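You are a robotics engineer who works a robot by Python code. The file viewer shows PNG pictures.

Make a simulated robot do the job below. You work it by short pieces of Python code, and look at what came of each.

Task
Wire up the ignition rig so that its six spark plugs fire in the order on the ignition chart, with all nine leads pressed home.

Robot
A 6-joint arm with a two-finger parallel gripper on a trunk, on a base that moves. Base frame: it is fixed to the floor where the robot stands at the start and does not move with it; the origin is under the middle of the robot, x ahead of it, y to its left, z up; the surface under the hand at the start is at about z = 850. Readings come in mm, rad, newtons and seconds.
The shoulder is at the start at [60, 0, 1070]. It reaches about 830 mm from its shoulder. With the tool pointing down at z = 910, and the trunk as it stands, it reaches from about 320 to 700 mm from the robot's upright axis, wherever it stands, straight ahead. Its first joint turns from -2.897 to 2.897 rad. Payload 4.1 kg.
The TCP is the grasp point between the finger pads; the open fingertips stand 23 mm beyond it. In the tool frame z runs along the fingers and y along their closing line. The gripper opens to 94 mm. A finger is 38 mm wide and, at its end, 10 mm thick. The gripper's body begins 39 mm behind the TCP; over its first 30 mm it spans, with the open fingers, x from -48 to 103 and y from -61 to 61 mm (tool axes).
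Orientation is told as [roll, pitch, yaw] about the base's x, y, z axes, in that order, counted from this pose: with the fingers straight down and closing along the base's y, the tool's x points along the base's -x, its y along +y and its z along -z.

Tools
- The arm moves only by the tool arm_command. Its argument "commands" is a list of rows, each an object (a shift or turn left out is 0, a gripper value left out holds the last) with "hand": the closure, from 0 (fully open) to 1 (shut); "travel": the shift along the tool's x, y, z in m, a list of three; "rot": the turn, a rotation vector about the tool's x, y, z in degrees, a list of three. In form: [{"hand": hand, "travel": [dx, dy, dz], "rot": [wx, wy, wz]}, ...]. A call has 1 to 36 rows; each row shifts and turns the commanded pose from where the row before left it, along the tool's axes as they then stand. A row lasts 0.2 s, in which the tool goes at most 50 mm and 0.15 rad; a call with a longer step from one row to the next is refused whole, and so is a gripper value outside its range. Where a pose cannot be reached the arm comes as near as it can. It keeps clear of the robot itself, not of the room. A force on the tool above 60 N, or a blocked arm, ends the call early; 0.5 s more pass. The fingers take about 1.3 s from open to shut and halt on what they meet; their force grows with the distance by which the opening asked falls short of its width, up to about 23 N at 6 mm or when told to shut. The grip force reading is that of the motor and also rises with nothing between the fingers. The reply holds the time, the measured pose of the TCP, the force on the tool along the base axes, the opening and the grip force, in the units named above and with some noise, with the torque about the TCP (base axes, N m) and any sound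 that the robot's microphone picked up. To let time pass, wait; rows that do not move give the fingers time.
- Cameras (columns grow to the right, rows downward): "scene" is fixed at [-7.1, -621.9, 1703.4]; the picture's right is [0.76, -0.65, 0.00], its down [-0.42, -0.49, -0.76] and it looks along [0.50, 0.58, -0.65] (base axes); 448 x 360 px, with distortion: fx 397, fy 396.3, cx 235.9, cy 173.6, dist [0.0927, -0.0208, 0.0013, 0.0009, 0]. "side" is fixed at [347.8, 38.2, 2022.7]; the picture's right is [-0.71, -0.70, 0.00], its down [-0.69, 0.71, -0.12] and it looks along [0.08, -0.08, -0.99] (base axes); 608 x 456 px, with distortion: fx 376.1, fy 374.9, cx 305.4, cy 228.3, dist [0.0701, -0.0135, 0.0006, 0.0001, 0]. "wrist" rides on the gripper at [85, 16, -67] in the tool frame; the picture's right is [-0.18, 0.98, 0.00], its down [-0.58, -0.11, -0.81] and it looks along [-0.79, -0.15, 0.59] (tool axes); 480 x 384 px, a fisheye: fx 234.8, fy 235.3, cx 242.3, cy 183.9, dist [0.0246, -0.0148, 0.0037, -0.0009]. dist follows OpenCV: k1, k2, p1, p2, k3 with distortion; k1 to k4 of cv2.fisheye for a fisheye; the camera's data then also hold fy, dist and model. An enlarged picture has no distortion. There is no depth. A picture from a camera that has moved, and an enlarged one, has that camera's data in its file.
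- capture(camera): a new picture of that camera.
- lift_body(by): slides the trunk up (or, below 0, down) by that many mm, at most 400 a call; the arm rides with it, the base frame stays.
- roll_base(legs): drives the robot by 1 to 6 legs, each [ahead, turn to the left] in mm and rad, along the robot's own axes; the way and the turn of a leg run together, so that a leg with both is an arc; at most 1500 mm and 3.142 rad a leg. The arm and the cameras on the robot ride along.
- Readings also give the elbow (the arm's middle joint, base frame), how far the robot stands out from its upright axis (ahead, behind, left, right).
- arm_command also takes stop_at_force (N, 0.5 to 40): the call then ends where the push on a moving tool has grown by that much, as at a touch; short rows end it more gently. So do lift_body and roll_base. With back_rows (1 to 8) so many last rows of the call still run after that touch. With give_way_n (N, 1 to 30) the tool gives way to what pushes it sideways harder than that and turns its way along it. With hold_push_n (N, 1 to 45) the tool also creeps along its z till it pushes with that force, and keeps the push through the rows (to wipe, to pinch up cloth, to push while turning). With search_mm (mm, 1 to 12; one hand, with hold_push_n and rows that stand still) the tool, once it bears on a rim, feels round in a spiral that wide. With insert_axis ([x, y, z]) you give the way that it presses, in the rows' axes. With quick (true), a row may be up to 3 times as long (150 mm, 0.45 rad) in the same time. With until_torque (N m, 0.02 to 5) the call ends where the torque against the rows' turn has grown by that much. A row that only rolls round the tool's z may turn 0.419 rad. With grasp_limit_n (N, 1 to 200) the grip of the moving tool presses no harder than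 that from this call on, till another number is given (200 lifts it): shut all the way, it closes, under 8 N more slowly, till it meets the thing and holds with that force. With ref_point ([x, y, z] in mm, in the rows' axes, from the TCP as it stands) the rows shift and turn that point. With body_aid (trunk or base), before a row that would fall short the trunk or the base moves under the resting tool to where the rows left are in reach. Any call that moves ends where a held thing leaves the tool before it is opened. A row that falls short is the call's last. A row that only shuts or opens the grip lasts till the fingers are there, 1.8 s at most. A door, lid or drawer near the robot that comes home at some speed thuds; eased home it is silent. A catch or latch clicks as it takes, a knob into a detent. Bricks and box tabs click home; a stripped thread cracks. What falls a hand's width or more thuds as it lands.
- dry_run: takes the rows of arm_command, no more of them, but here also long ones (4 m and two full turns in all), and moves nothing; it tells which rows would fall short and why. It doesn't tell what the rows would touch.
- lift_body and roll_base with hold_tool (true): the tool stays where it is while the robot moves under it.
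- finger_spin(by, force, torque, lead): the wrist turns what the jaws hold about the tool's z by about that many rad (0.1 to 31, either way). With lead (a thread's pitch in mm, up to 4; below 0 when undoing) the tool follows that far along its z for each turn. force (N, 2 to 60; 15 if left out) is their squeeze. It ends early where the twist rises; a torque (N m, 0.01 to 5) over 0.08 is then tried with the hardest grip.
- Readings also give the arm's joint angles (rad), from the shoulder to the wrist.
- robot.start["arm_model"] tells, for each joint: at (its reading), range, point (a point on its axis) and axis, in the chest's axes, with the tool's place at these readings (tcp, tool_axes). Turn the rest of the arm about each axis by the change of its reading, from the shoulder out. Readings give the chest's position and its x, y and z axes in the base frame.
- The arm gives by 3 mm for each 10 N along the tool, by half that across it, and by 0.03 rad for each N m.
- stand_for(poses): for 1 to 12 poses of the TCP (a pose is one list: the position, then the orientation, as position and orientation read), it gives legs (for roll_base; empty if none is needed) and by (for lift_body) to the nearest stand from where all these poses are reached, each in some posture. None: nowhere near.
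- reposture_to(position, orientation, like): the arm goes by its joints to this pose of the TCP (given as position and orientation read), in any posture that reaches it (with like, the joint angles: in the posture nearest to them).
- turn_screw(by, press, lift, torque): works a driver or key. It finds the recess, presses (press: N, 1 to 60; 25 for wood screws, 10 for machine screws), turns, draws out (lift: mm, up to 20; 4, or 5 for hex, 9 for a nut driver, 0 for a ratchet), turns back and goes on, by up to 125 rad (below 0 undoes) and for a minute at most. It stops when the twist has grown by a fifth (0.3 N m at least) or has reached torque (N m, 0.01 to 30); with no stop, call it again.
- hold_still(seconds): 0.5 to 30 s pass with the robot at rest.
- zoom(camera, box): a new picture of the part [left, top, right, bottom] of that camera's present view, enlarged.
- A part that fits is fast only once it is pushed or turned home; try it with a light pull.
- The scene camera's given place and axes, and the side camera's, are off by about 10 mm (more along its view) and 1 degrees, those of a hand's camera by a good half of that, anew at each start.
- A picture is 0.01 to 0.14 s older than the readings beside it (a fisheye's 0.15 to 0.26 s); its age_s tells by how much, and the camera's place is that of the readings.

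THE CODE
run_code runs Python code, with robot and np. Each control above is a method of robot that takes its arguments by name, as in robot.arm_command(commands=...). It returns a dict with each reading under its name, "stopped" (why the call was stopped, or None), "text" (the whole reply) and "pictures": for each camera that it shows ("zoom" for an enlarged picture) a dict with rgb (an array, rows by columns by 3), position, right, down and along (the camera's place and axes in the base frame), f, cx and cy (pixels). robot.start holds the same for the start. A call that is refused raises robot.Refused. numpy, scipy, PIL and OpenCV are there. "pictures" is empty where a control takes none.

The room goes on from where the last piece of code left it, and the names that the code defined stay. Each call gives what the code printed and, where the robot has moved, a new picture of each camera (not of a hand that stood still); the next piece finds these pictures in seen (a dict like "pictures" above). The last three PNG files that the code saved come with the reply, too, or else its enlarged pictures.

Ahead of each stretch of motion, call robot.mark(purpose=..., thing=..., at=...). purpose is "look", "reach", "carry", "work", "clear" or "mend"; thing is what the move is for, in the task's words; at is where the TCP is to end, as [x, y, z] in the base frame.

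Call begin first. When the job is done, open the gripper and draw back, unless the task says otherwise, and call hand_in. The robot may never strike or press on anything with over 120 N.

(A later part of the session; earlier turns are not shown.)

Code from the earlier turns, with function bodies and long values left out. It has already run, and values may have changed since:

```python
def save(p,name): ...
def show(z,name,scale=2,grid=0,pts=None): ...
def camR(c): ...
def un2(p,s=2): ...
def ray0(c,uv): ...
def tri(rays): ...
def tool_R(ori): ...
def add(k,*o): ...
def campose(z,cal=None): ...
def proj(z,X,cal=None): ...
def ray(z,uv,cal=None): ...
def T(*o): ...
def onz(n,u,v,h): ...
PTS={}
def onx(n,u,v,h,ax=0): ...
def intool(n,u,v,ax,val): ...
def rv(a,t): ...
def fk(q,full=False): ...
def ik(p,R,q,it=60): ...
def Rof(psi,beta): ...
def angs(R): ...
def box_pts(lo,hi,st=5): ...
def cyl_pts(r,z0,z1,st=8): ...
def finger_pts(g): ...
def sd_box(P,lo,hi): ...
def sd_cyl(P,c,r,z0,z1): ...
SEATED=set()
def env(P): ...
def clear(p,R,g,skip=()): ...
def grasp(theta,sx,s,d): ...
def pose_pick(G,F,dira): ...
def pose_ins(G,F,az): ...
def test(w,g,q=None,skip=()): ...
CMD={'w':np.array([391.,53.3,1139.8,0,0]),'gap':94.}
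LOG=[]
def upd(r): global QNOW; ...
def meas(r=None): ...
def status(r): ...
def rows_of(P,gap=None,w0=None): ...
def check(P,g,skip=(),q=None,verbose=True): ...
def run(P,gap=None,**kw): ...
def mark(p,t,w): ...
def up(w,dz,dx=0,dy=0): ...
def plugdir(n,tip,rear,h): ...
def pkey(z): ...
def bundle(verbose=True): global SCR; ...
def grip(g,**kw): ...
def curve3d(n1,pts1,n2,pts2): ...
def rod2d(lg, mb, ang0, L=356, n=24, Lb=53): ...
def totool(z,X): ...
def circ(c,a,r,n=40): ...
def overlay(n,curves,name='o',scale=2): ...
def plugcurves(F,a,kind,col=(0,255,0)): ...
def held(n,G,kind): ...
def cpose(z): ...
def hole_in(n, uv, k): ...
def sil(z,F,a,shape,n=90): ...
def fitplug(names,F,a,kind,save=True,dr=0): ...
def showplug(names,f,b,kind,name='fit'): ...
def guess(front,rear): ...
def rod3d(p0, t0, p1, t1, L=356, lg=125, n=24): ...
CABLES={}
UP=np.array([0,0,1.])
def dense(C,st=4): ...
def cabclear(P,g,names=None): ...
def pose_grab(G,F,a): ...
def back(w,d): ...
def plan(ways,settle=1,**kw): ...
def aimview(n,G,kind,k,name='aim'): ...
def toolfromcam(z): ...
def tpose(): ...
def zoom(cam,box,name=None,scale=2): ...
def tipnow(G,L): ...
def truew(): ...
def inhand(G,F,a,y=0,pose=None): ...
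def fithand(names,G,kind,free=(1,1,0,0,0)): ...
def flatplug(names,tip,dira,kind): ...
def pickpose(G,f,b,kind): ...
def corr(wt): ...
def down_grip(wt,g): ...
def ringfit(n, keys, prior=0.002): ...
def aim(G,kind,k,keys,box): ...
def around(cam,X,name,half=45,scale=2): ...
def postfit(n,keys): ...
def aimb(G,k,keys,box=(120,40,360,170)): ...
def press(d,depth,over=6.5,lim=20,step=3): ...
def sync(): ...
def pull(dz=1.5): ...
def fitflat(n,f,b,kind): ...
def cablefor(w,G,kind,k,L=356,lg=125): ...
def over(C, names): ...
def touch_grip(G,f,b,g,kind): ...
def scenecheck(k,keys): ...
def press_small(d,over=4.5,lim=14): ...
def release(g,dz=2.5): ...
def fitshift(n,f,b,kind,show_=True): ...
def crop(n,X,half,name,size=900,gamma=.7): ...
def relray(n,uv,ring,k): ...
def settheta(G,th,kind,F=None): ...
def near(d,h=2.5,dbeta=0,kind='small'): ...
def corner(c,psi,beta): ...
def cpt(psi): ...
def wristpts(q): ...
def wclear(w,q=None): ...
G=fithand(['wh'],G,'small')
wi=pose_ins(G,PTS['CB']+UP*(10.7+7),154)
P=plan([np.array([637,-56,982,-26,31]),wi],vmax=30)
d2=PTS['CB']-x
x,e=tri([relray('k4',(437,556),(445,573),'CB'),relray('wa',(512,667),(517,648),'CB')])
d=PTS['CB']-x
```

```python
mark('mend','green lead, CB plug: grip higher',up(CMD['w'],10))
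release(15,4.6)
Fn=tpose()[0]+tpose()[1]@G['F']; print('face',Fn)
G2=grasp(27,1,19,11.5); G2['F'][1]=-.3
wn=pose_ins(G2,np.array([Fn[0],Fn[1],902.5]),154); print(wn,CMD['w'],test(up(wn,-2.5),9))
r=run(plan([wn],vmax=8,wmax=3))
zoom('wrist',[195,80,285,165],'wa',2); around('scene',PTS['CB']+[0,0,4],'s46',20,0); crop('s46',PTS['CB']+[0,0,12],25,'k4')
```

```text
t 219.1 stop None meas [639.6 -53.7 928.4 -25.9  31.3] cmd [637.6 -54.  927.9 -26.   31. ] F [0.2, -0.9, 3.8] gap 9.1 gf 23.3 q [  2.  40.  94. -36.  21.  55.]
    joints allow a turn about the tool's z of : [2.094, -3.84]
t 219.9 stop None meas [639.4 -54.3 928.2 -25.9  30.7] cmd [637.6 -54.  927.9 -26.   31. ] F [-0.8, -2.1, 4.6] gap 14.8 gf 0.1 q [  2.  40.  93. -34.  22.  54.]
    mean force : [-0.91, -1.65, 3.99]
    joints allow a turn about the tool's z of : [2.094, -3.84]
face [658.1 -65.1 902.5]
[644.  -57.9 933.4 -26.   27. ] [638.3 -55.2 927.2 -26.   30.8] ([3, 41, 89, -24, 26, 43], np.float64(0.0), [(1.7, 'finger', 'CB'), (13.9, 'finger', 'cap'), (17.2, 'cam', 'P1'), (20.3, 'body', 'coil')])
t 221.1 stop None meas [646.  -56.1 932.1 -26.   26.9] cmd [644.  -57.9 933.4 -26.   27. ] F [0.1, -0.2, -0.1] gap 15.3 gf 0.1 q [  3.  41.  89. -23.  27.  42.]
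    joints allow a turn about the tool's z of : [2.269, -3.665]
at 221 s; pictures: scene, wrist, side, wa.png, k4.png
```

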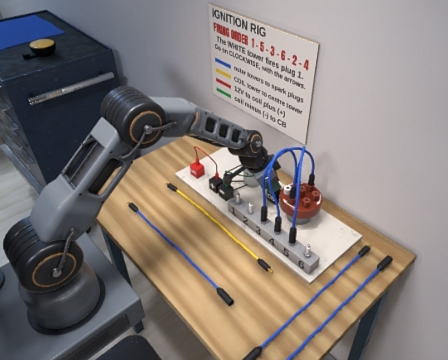

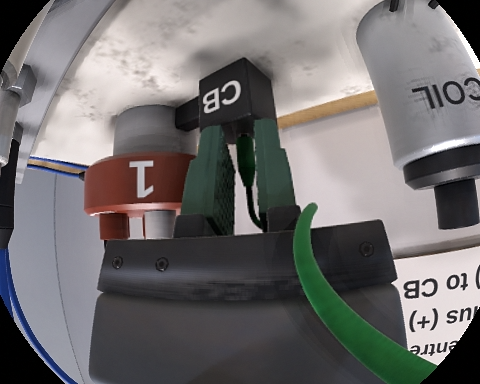

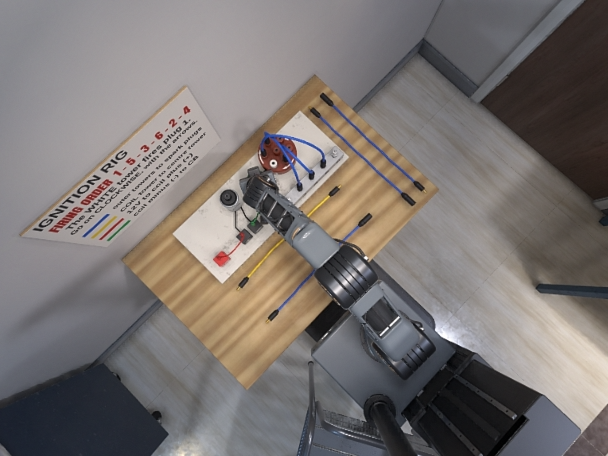

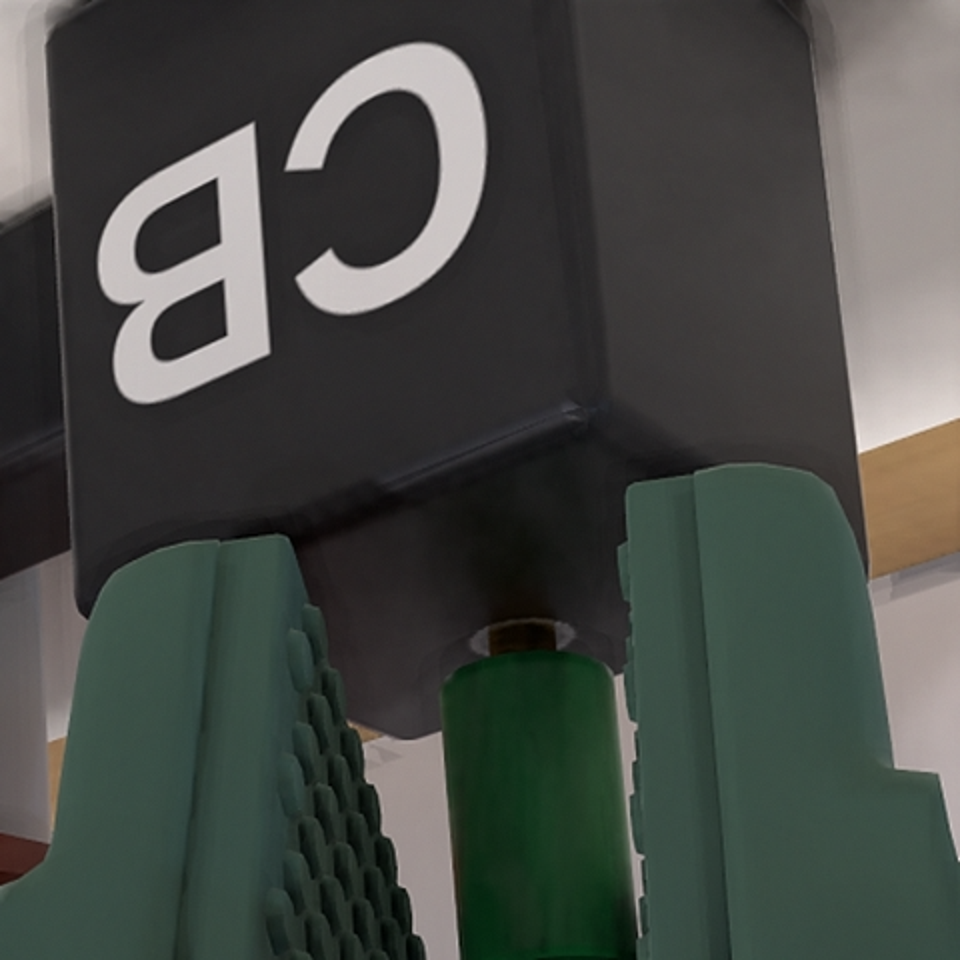

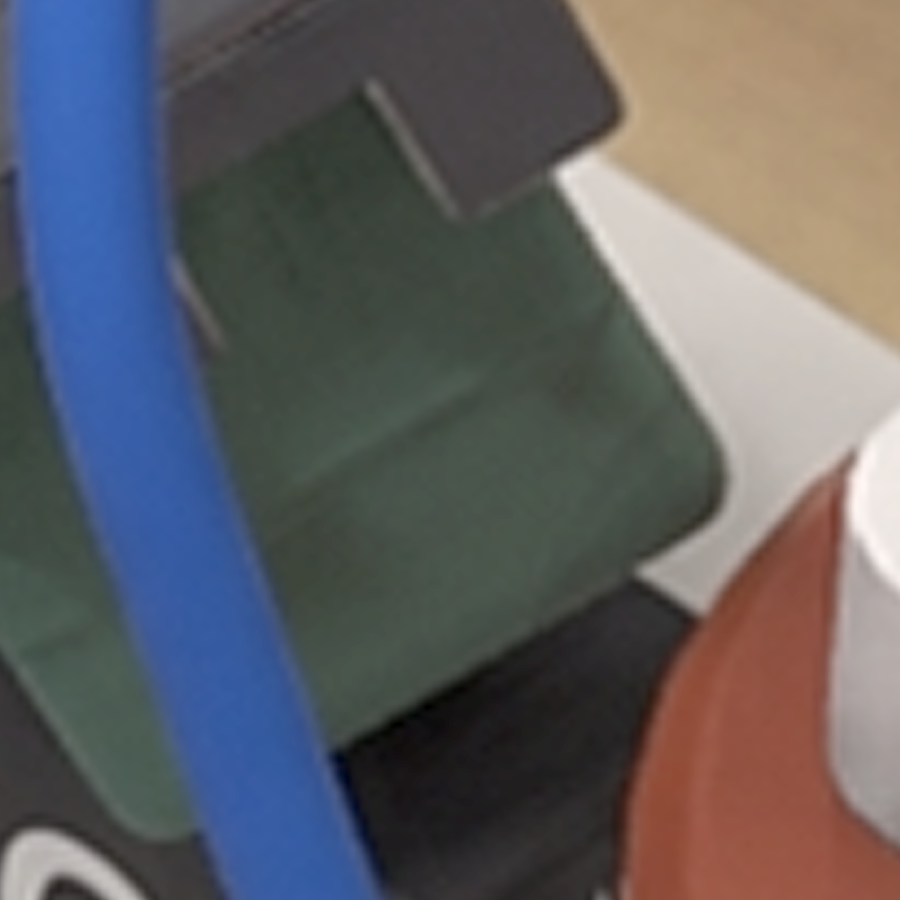

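```python
p,R=tpose(); print(truew(),'low corner',p+R@np.array([19,0,23.]), 'socket in tool',(PTS['CB']+UP*2.3-p)@R,G2['F'])
mark('work','green lead, press into CB',up(CMD['w'],-3))
r=grip(0)
w=CMD['w'].copy(); z0=tpose()[0][2]
r=run(np.array([up(w,-v) for v in (1.5,3,4.5,6,6,6)]),stop_at_force=14); print('went',z0-tpose()[0][2])
p,R=tpose(); print('low corner',p+R@np.array([19,0,23.]))
zoom('wrist',[195,80,285,165],'wa',2)
```

```text
[643.6 -57.1 931.8 -26.   26.8] low corner [637.8 -54.1 902.7] socket in tool [-2.5 -0.6 34.3] [-0.1 -0.3 34.7]
t 221.9 stop None meas [646.  -56.2 932.  -26.   26.8] cmd [644.  -57.9 933.4 -26.   27. ] F [0.5, 0.1, -0.2] gap 9.3 gf 23.4 q [  3.  41.  89. -23.  27.  42.]
    mean force : [-0.06, -0.01, 0.11]
    joints allow a turn about the tool's z of : [2.269, -3.665]
t 223.3 stop None meas [645.1 -56.5 930.2 -26.1  27.3] cmd [644.  -57.9 927.4 -26.   27. ] F [-0.6, -0.3, 6.8] gap 9.3 gf 22.7 q [  3.  41.  89. -24.  26.  43.]
    mean force : [0.01, -0.49, 7.37]
    joints allow a turn about the tool's z of : [2.269, -3.665]
    heard : snap
went 2.4214448520350516
low corner [637.7 -54.4 900.2]
at 223 s; pictures: scene, wrist, side, wa.png
```

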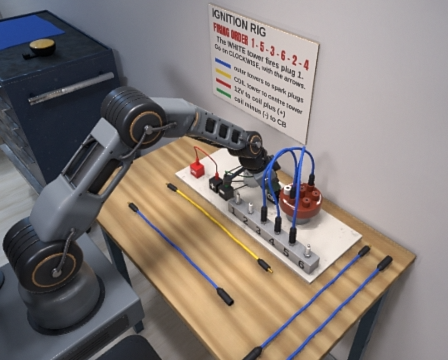

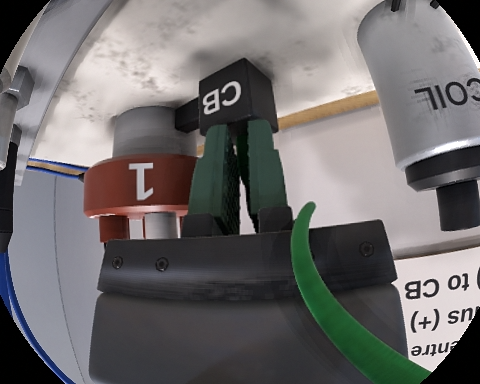

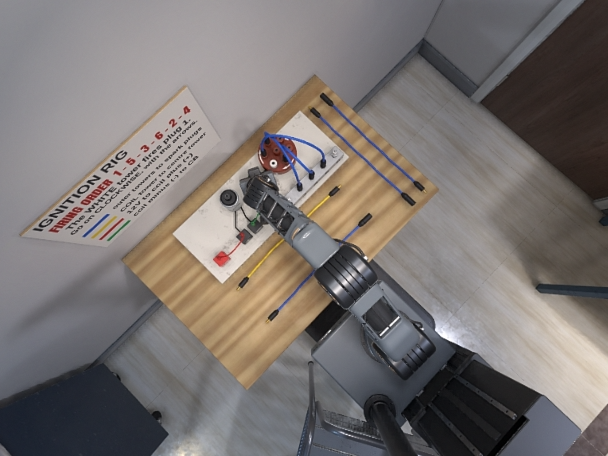

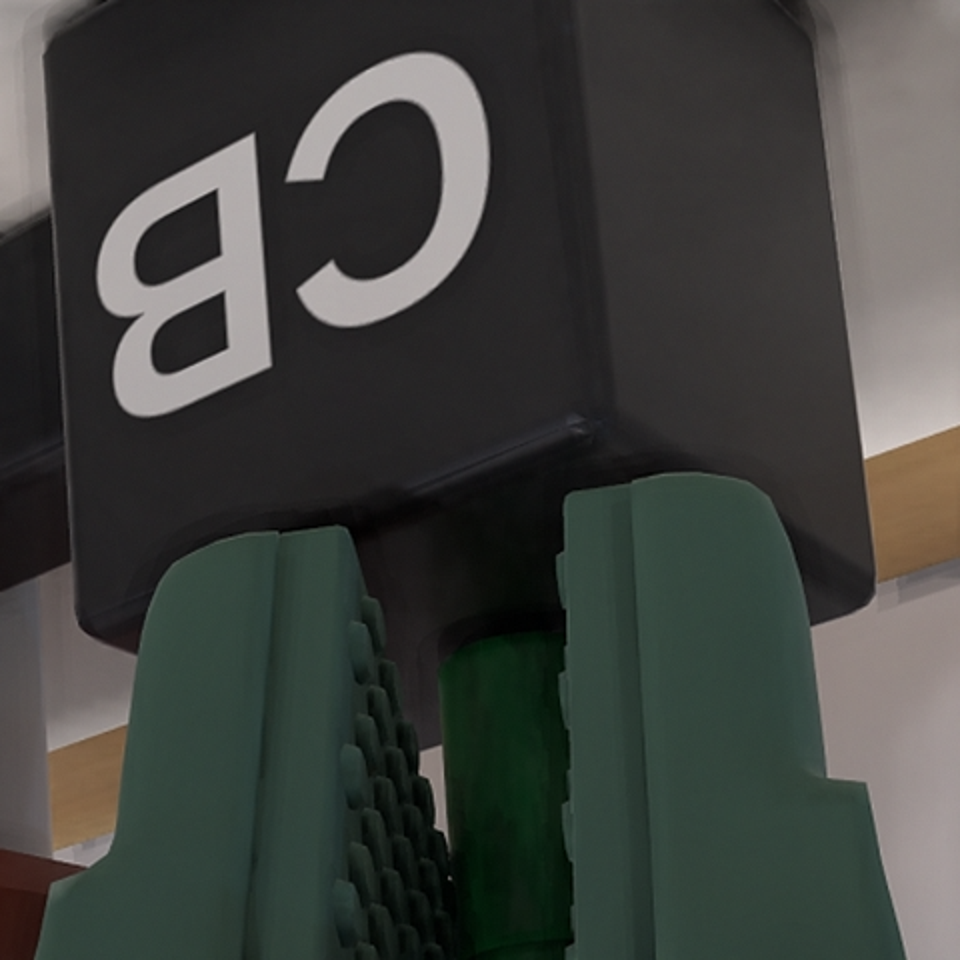

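```python
SEATED.add('CB')
CABLES['green']=rod3d(PTS['MI']+UP*28,UP,PTS['CB']+UP*28,UP,L=233,lg=90); print(CABLES['green'].round()[::4].tolist())
last=None
for r in LOG:
    m=meas(r)
    if r['t']<150 and (last is None or np.linalg.norm(m[:3]-last[:3])>25): print(r['t'],m.round(),r['finger_gap'],r.get('heard',''))
    last=m
```

```text
[[565.0, 44.0, 928.0], [571.0, 37.0, 965.0], [588.0, 17.0, 994.0], [612.0, -11.0, 1004.0], [636.0, -38.0, 994.0], [653.0, -58.0, 965.0], [659.0, -65.0, 928.0]]
3.9 [432. -82. 919.  89. -60.] 31.8 
5.0 [437. -83. 882.  90. -60.] 27.9 
10.5 [ 489. -244. 1143.   72.   -0.] 14.7 
20.5 [ 610. -172. 1012.   55.   30.] 14.7 
31.8 [449.  41. 931. -25.   6.] 33.6 
32.9 [452.  43. 892. -25.   6.] 29.3 
37.0 [ 523. -186.  981.   20.   35.] 16.8 
40.4 [ 525. -186.  948.   20.   35.] 16.8 
49.2 [ 385. -153.  904.   90.  -60.] 27.6 
57.5 [ 683. -172. 1012.   62.   30.] 14.3 
79.2 [498.  38. 936. -35.  -1.] 31.6 
80.8 [501.  41. 894. -35.  -1.] 27.7 
84.7 [ 521. -134.  982.   15.   35.] 17.0 
88.3 [ 526. -133.  943.   15.   36.] 17.0 snap
96.1 [271. 293. 907. -90. -60.] 28.0 
97.2 [268. 293. 882. -90. -60.] 23.8 
105.9 [ 679. -102. 1014.  -90.   30.] 14.8 
115.8 [ 424. -152.  934.   33.    1.] 31.6 
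117.2 [ 418. -153.  896.   33.    1.] 27.6 
121.8 [ 526. -237.  984.   30.   35.] 16.7 
125.4 [ 524. -239.  945.   30.   36.] 16.7 snap
132.7 [294.  95. 902. -70. -62.] 21.6 
141.8 [566. 113. 948. -90.  28.] 9.4
at 223 s; pictures: none, as the robot has not moved
```

```python
around('scene',(336,-210,858),'s51',45,0); around('side',(336,-210,858),'d51',45,0)
f,b=flatplug(['s51','d51'],(336.1,-232.1),270,'boot')
Gb=grasp(30,1,27,8.2); Gb['F'][1]=-.3
wg=pickpose(Gb,f,b,'boot'); print(wg)
w0=up(CMD['w'],3)
ways=[up(back(w0,25),12),np.array([612,-48,1035,-24,18]),np.array([520,-50,1060,-2,0]),np.array([400,-120,1020,50,-30]),up(wg,60,3,8),up(wg,24)]
P=plan(ways,w0=w0); c=check(P,19,skip=('CB',)); cabclear(P,19); print(P.round()); print(test(wg,27,c['q']))
for az in (200,206,212,218,224):
    w=pose_ins(Gb,PTS['P1']-UP*30.5,az); print(az,test(w,26,np.radians([5,30,100,30,30,-60]),skip=('P1',))); cabclear([w],26,['B','green'])
```

```text
F [ 334.5 -231.5  858.7] dir -92.4 dip -0.9 moved [-0.6  0.6 -0.2  1.1 -0. ] score 1.34
[ 335.7 -194.1  878.3   87.6  -60. ]
rows 26 ikerr 0.000 limit margin [156.  78.   7.  74.  42. 127.] max dq 12 min|q6| 27 qend [  8.  32. 139. -90.  59. -11.] clear [(11.5, 'finger', 'cap', 0), (20.9, 'finger', 'cap', 1), (24.3, 'finger', 'table', 24)]
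E [46, 48, 51, 52, 56, 60, 64, 68, 71, 72, 73, 71, 70, 71, 73, 77, 82, 88, 94, 101, 110, 120, 136, 144, 148, 148]
B [51, 50, 42, 35, 29, 26, 28, 33, 37, 39, 42, 44, 49, 54, 60, 67, 75, 83, 93, 104, 116, 129, 143, 145, 146, 146]
A [47, 54, 54, 60, 68, 77, 86, 94, 99, 103, 106, 109, 113, 117, 121, 124, 128, 132, 136, 140, 145, 152, 158, 158, 159, 159]
red [61, 62, 73, 101, 115, 124, 131, 133, 139, 145, 154, 166, 176, 183, 191, 192, 185, 177, 172, 169, 172, 179, 191, 193, 193, 193]
green [-1, -2, -2, 9, 28, 43, 59, 76, 93, 110, 124, 131, 139, 146, 154, 160, 164, 161, 159, 160, 163, 171, 181, 179, 178, 178]
[[ 640.  -56.  943.  -26.   27.]
 [ 633.  -53.  967.  -26.   27.]
 [ 624.  -50. 1005.  -25.   24.]
 [ 610.  -48. 1037.  -24.   17.]
 [ 585.  -48. 1048.  -19.   12.]
 [ 561.  -49. 1055.  -13.    8.]
 [ 538.  -49. 1059.   -7.    4.]
 [ 518.  -50. 1060.   -1.   -1.]
 [ 500.  -53. 1059.    5.   -4.]
 [ 483.  -59. 1056.   11.   -8.]
 [ 468.  -67. 1052.   17.  -12.]
 [ 453.  -77. 1047.   24.  -15.]
 [ 439.  -87. 1041.   30.  -18.]
 [ 426.  -98. 1035.   37.  -22.]
 [ 414. -108. 1028.   43.  -25.]
 [ 402. -118. 1021.   49.  -29.]
 [ 391. -127. 1014.   55.  -33.]
 [ 382. -136. 1007.   61.  -38.]
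 [ 373. -144. 1000.   66.  -42.]
 [ 365. -152.  991.   72.  -47.]
 [ 357. -161.  981.   78.  -52.]
 [ 348. -171.  967.   83.  -56.]
 [ 339. -186.  940.   88.  -60.]
 [ 336. -192.  915.   88.  -60.]
 [ 336. -194.  902.   88.  -60.]
 [ 336. -194.  902.   88.  -60.]]
([8, 37, 137, -93, 60, -7], np.float64(0.0), [(0.3, 'finger', 'table'), (11.7, 'block', 'table'), (23.5, 'body', 'table'), (43.9, 'flange', 'table')])
200 ([10, 23, 120, 54, 18, -79], np.float64(0.0), [(15.4, 'finger', 'rail'), (17.5, 'finger', 'P2'), (36.3, 'body', 'P3'), (43.9, 'body', 'P2')])
B [37]
green [51]
206 ([11, 23, 119, 54, 22, -85], np.float64(0.0), [(14.6, 'finger', 'P2'), (15.4, 'finger', 'rail'), (31.0, 'body', 'P3'), (41.5, 'body', 'P2')])
B [33]
green [52]
212 ([13, 24, 117, 53, 26, -91], np.float64(0.0), [(11.3, 'finger', 'P2'), (15.4, 'finger', 'rail'), (25.0, 'body', 'P3'), (39.2, 'body', 'P2')])
B [28]
green [54]
218 ([14, 25, 115, 52, 30, -95], np.float64(0.0), [(7.8, 'finger', 'P2'), (15.4, 'finger', 'rail'), (18.7, 'body', 'P3'), (37.2, 'body', 'P2')])
B [21]
green [56]
224 ([15, 27, 113, 50, 34, -99], np.float64(0.0), [(4.3, 'finger', 'P2'), (12.6, 'body', 'P3'), (15.4, 'finger', 'rail'), (35.1, 'body', 'P2')])
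B [15]
green [58]
at 223 s; pictures: fit.png
```

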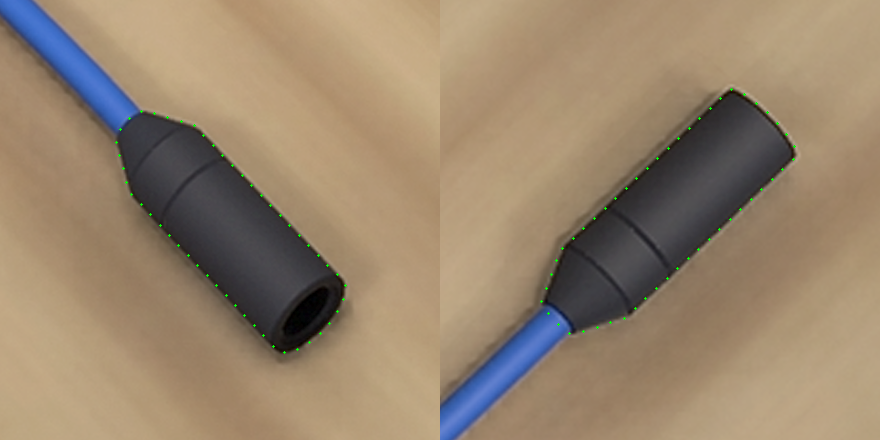

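```python
print(robot.dry_run(commands=rows_of(np.vstack([P,wg[None]])))['text'][:600])
mark('clear','green lead, CB plug',ways[1])
release(19,3.0)
zoom('wrist',[195,80,285,165],'wa',2)
P=plan(ways); r=run(P[:4],gap=19)
mark('reach','blue lead for plug 1, boot',wg)
r=run(P[4:],gap=27)
around('scene',(610,-10,940),'s50',90,2)
zoom('wrist',[180,60,320,220],'w40',0); f,b=fitflat('w40',f,b,'boot')
```

```text
every row is in reach
t 223.7 stop None meas [645.1 -56.5 930.2 -26.1  27.3] cmd [644.  -57.9 930.4 -26.   27. ] F [1.9, -1.3, 0.8] gap 9.3 gf 22.7 q [  3.  41.  89. -24.  26.  43.]
    joints allow a turn about the tool's z of : [2.269, -3.665]
t 224.5 stop None meas [643.7 -56.4 929.7 -26.1  27.2] cmd [644.  -57.9 930.4 -26.   27. ] F [-0.1, -0.2, 1.1] gap 19.2 gf 0.0 q [  2.  41.  89. -24.  26.  43.]
    mean force : [0.97, -0.56, 0.87]
    joints allow a turn about the tool's z of : [2.269, -3.665]
t 226.5 stop None meas [ 611.2  -46.3 1034.4  -23.7   17.3] cmd [ 610.4  -48.  1036.3  -23.8   17.5] F [-0.8, -0.3, -0.3] gap 19.2 gf 0.3 q [ 3. 30. 87. -8. 47. 25.]
    joints allow a turn about the tool's z of : [2.443, -3.316]
t 231.9 stop None meas [ 337.9 -192.6  902.3   87.5  -59.9] cmd [ 335.7 -194.1  902.3   87.6  -60. ] F [0.4, -0.9, -0.7] gap 27.6 gf 0.1 q [  8.  32. 138. -90.  59. -11.]
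    joints allow a turn about the tool's z of : [3.142, -2.793]
flat F [ 333.8 -232.2  858.5] dir -92.5 moved [-0.6 -0.7 -0. ]
at 232 s; pictures: scene, wrist, side, wa.png, s50.png, fit.png
```

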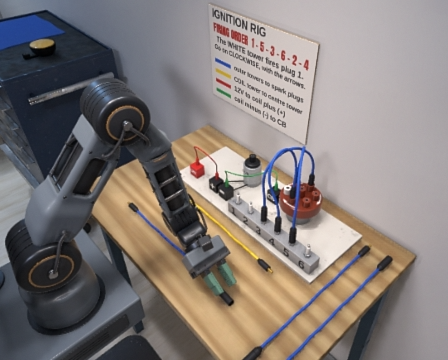

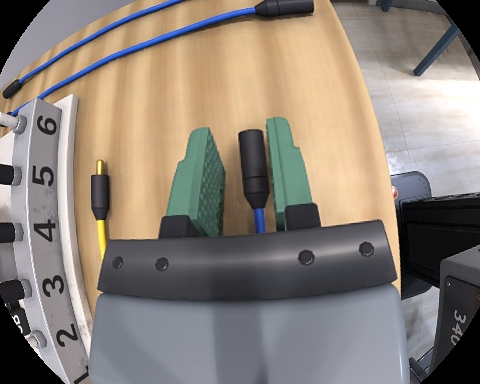

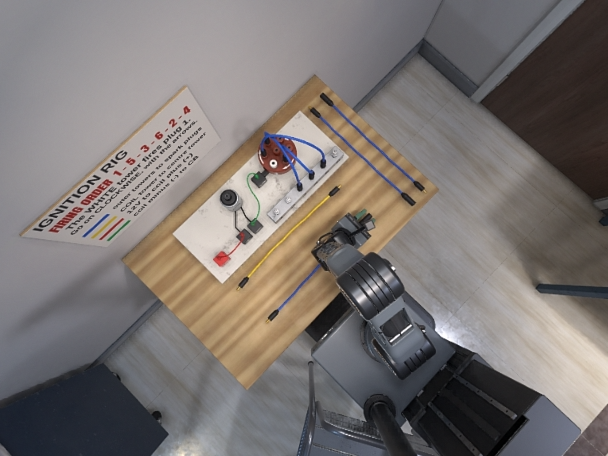

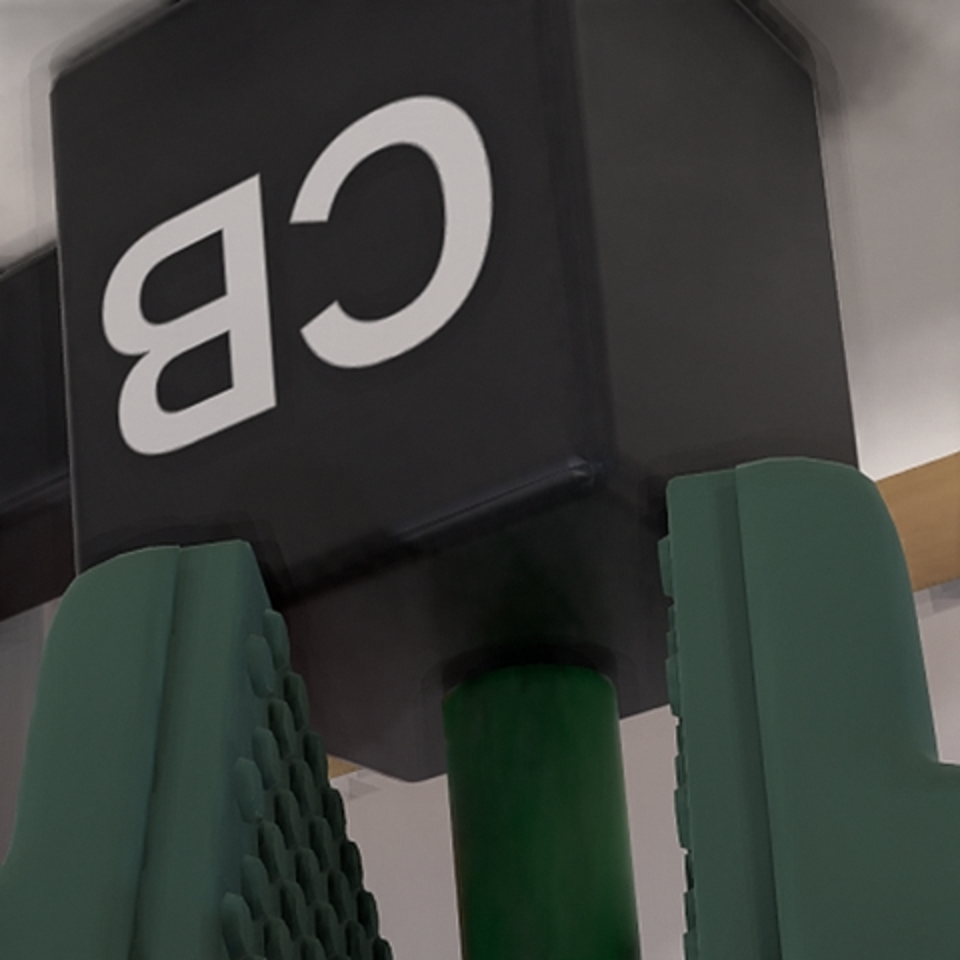

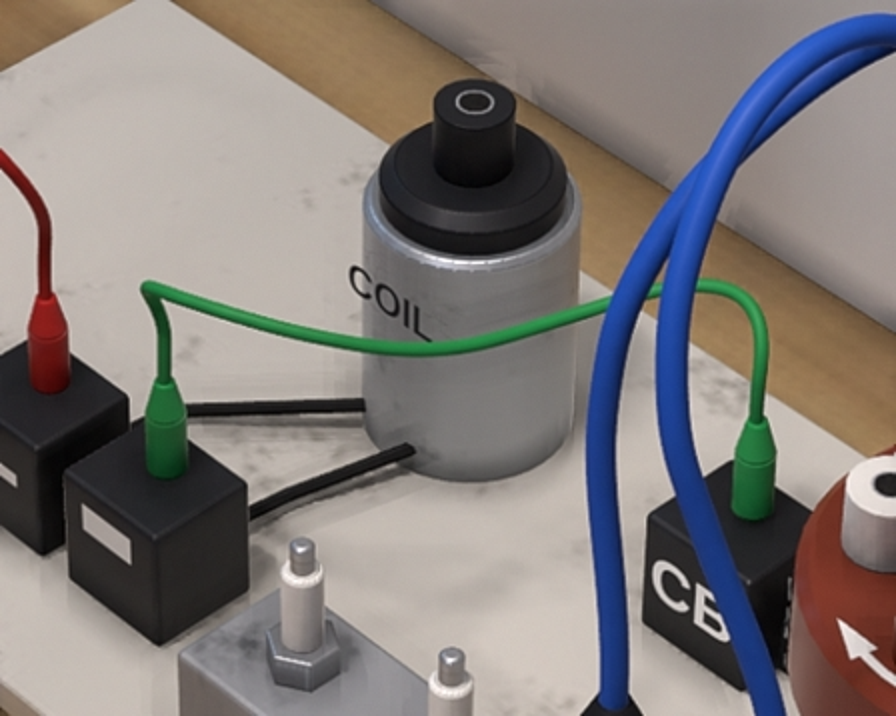

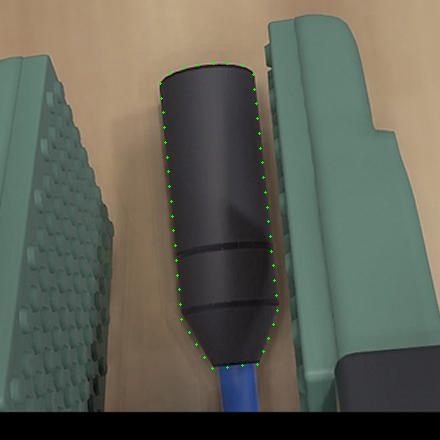

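```python
CABLES['green']=np.array([[565,44,928],[566,46,955],[575,52,968],[600,30,955],[625,-5,945],[655,-30,958],[662,-55,965],[660,-65,950],[659,-65,928.]])
G=touch_grip(Gb,f,b,27,'boot')
```

```text
t 233.0 stop None meas [ 335.5 -194.5  884.4   87.5  -59.9] cmd [ 333.5 -195.1  883.5   87.5  -60. ] F [-0.4, -0.2, -1.1] gap 27.6 gf 0.0 q [  8.  35. 138. -92.  59.  -8.]
    joints allow a turn about the tool's z of : [3.142, -2.793]
flat F [ 333.4 -231.4  858.5] dir -91.9 moved [-0.7  0.8  0.2]
t 234.9 stop stopped in row 7: the force on the tool changed by as much as was asked; the commanded pose now lies on the row's line, as far along as the tool got meas [ 334.2 -192.9  878.    87.5  -59.9] cmd [ 334.2 -192.9  878.    87.5  -59.9] F [0.0, -1.1, 0.3] gap 27.5 gf 0.0 q [  8.  36. 138. -92.  59.  -6.]
    joints allow a turn about the tool's z of : [2.967, -2.793]
    stopped in row 7 : the force on the tool changed by as much as was asked; the commanded pose now lies on the row's line, as far along as the tool got
true [ 334.6 -193.7  877.5   87.5  -59.9] aim [ 334.4 -193.9  878.3   87.5  -60. ]
t 235.6 stop None meas [ 334.2 -192.7  878.    87.6  -59.9] cmd [ 334.2 -192.9  878.    87.5  -59.9] F [-0.2, -0.1, 0.7] gap 16.9 gf 22.9 q [  8.  36. 138. -92.  59.  -6.]
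    mean force : [0.14, 0.22, 0.54]
    joints allow a turn about the tool's z of : [2.967, -2.793]
in hand F [ 2.7 -0.1 41.8] theta 30.1 moved [0.2 0.1]
s = 27.1
at 236 s; pictures: scene, wrist, side, fit.png, o1.png
```

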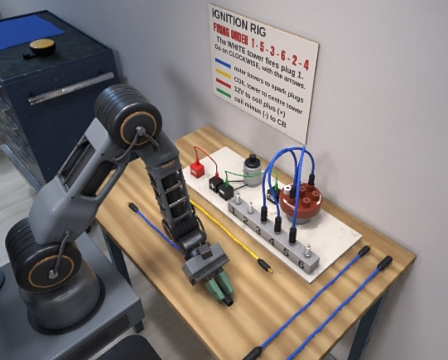

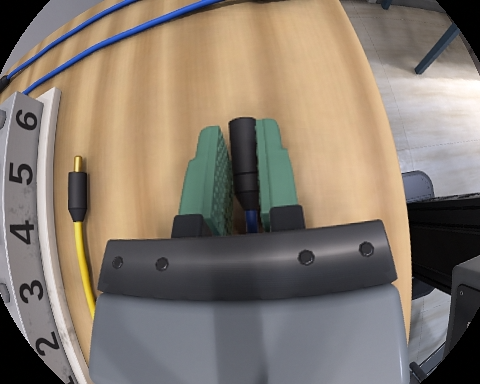

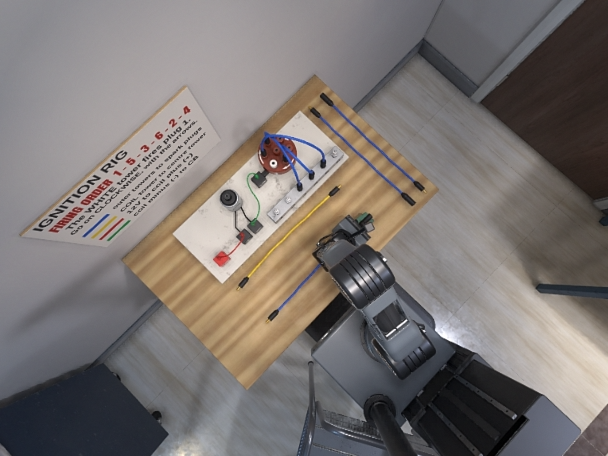

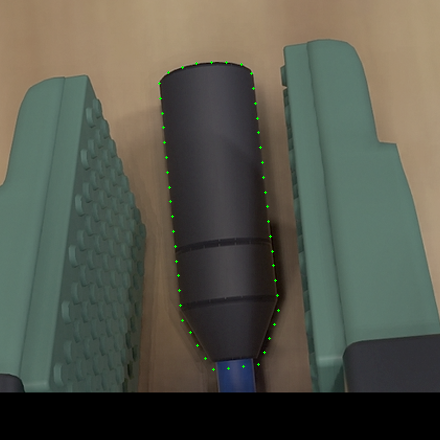

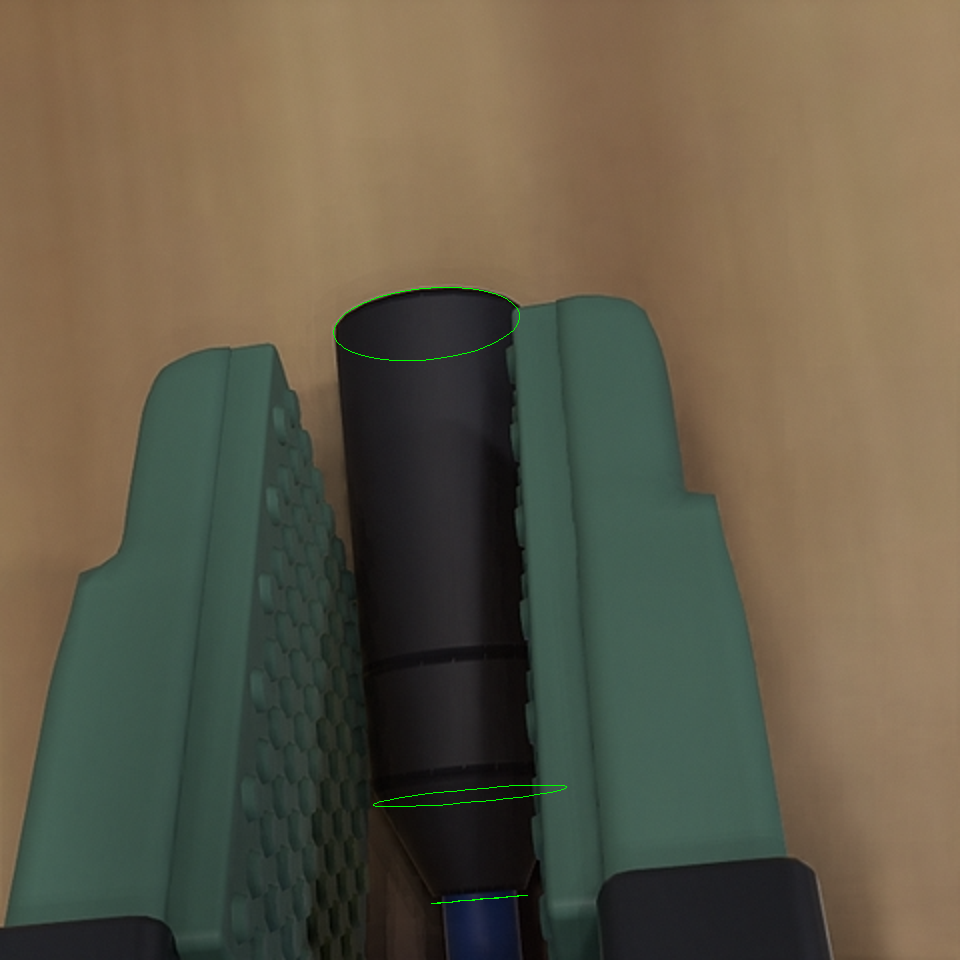

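```python
sync(); w0=CMD['w'].copy(); G['F'][1]=-.2
wi=pose_ins(G,PTS['P1']+UP*8,210); print(wi)
ways=[up(w0,30,0,6),np.array([385,-125,980,72,-22]),np.array([465,-68,1012,46,14]),up(wi,18,-8,-3),wi]
P=plan(ways); c=check(P,17); cabclear(P,17,['B','E','green']); print(P.round())
if c['ok'] and c['clear']>8:
    mark('carry','blue lead, boot to spark plug 1',wi)
    r=run(P)
    d=aimb(G,'P1',[])
    around('scene',PTS['P1']+[0,0,10],'s46',30,0); crop('s46',PTS['P1']+[0,0,8],30,'k4'); around('scene',(450,80,950),'s50',190,2)
```

```text
[525.6 -39.5 984.3  30.   30.1]
rows 19 ikerr 0.000 limit margin [149.  84.   7.  73.  56.  93.] max dq 12 min|q6| 29 qend [ 12.  19. 116.  45.  29. -79.] clear [(12.6, 'finger', 'table', 0), (24.2, 'finger', 'P1', 17), (24.2, 'finger', 'P1', 18)]
E [152, 146, 132, 121, 111, 102, 95, 88, 81, 75, 71, 68, 66, 65, 66, 69, 69, 68, 68]
B [148, 146, 136, 126, 116, 107, 97, 87, 78, 69, 60, 53, 47, 41, 37, 34, 31, 29, 29]
green [176, 178, 177, 181, 187, 192, 193, 185, 178, 173, 168, 153, 137, 120, 103, 86, 68, 60, 60]
[[ 335. -192.  891.   87.  -60.]
 [ 335. -184.  916.   87.  -59.]
 [ 343. -170.  939.   85.  -53.]
 [ 352. -159.  951.   82.  -46.]
 [ 361. -149.  961.   79.  -39.]
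 [ 370. -139.  969.   77.  -32.]
 [ 380. -130.  977.   73.  -25.]
 [ 391. -119.  984.   70.  -18.]
 [ 404. -109.  992.   66.  -12.]
 [ 416.  -99.  999.   62.   -6.]
 [ 430.  -90. 1005.   57.    0.]
 [ 444.  -81. 1009.   53.    6.]
 [ 459.  -71. 1012.   48.   12.]
 [ 474.  -63. 1012.   43.   17.]
 [ 488.  -56. 1010.   38.   23.]
 [ 504.  -48. 1007.   32.   28.]
 [ 521.  -41.  997.   30.   30.]
 [ 526.  -40.  984.   30.   30.]
 [ 526.  -40.  984.   30.   30.]]
t 239.6 stop None meas [525.1 -39.8 983.9  30.1  30. ] cmd [525.6 -39.5 984.3  30.   30.1] F [0.0, 0.1, 0.9] gap 16.9 gf 22.7 q [ 12.  19. 116.  45.  29. -79.]
    joints allow a turn about the tool's z of : [4.363, -1.571]
post shift [0.7 0.6 0.6] [1.]
offset [ 1.   0.3 -7.5] tilt [-0.1  0.1]
at 240 s; pictures: scene, wrist, side, aim.png, k4.png, s50.png
```

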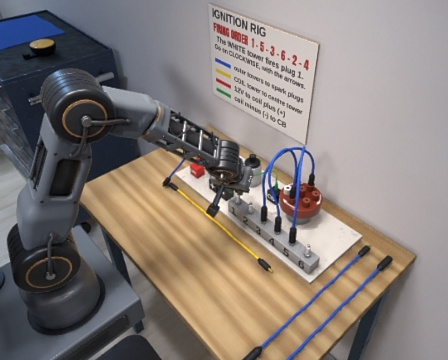

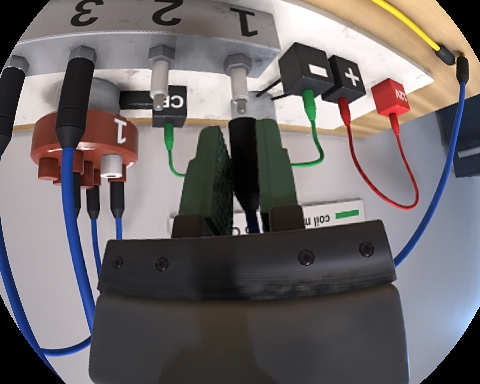

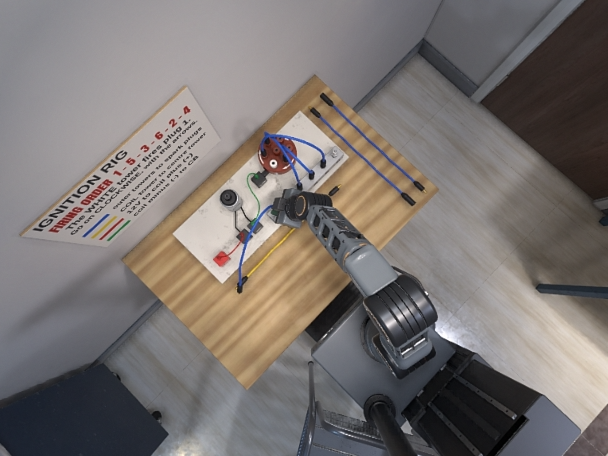

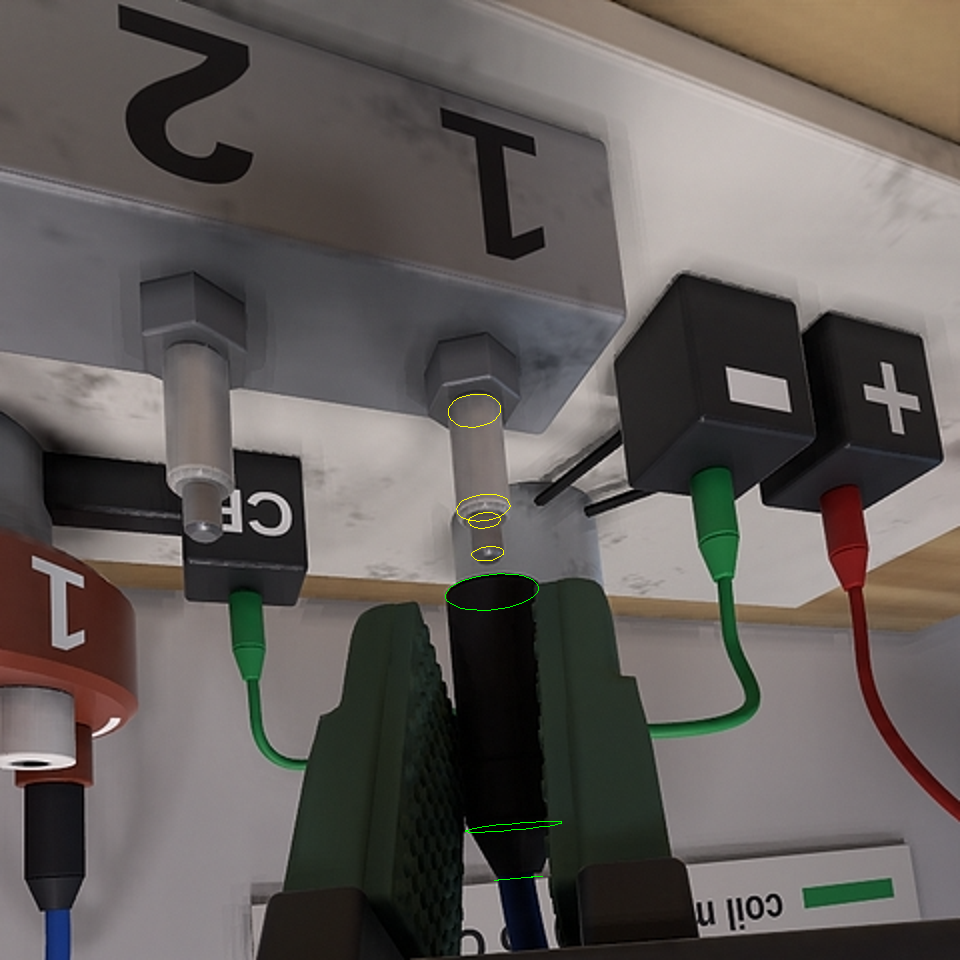

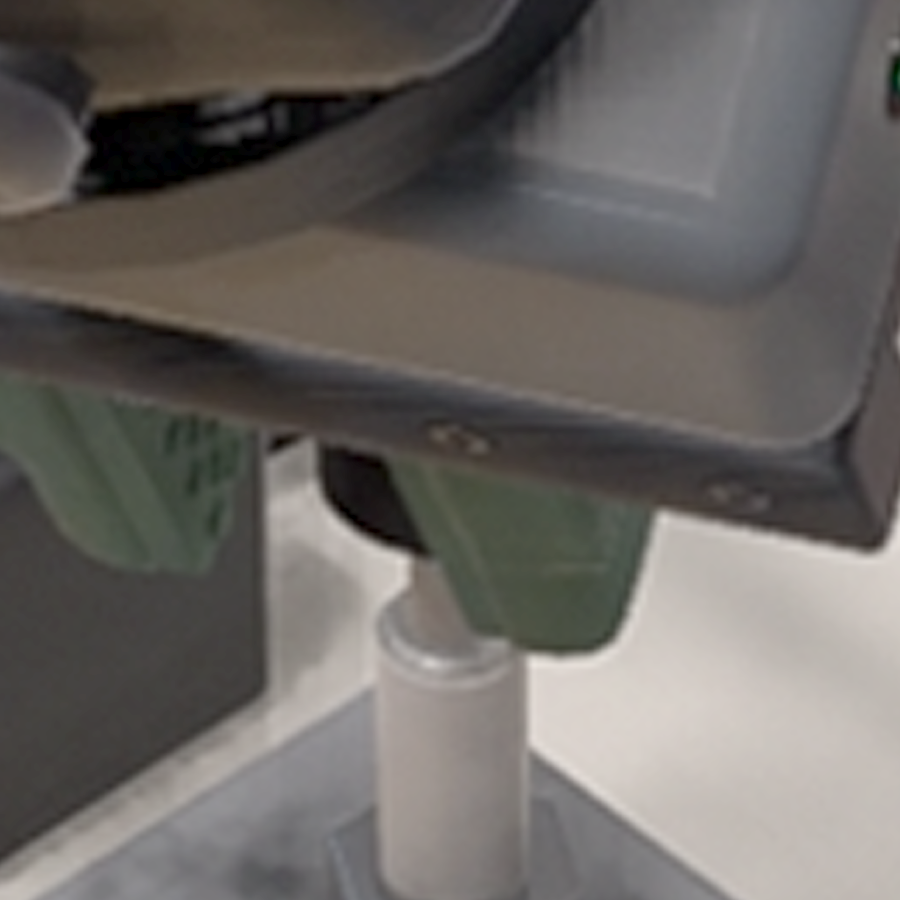

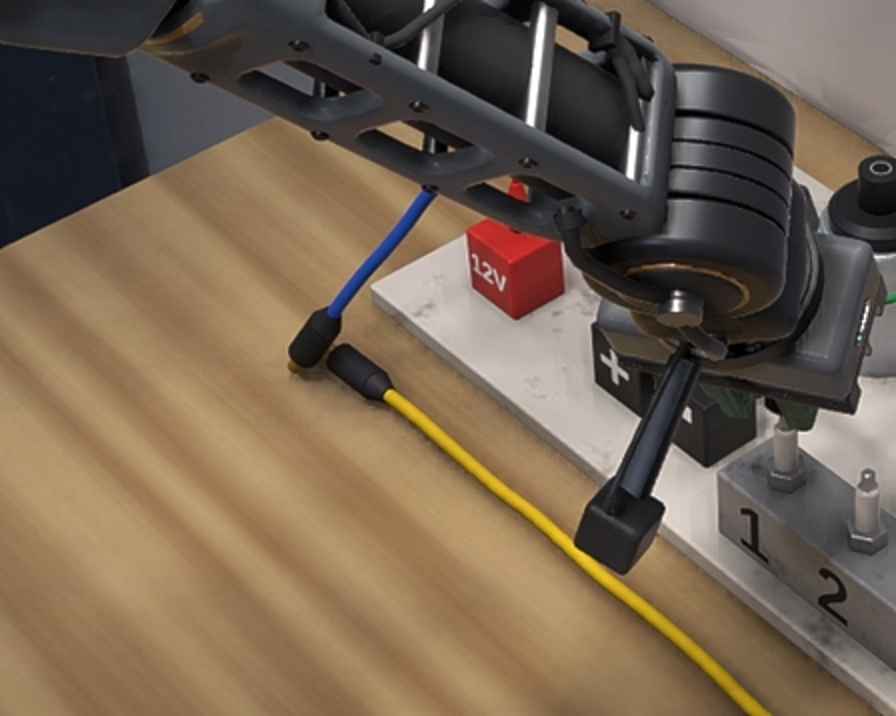

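```python
mark('work','blue lead, press boot onto spark plug 1',up(CMD['w'],-38))
r=press(d,30.5,step=3.5)
zoom('wrist',[170,60,320,190],'wa',2)
```

```text
t 242.7 stop stopped in row 11: the force on the tool changed by as much as was asked; the commanded pose now lies on the row's line, as far along as the tool got meas [526.7 -38.8 966.4  30.3  30.3] cmd [526.7 -38.8 966.4  30.3  30.3] F [-2.9, -0.6, 1.5] gap 16.9 gf 22.9 q [ 12.  21. 117.  49.  27. -84.]
    joints allow a turn about the tool's z of : [4.363, -1.571]
    stopped in row 11 : the force on the tool changed by as much as was asked; the commanded pose now lies on the row's line, as far along as the tool got
went 18.6 of 38.0
at 243 s; pictures: scene, wrist, side, wa.png
```

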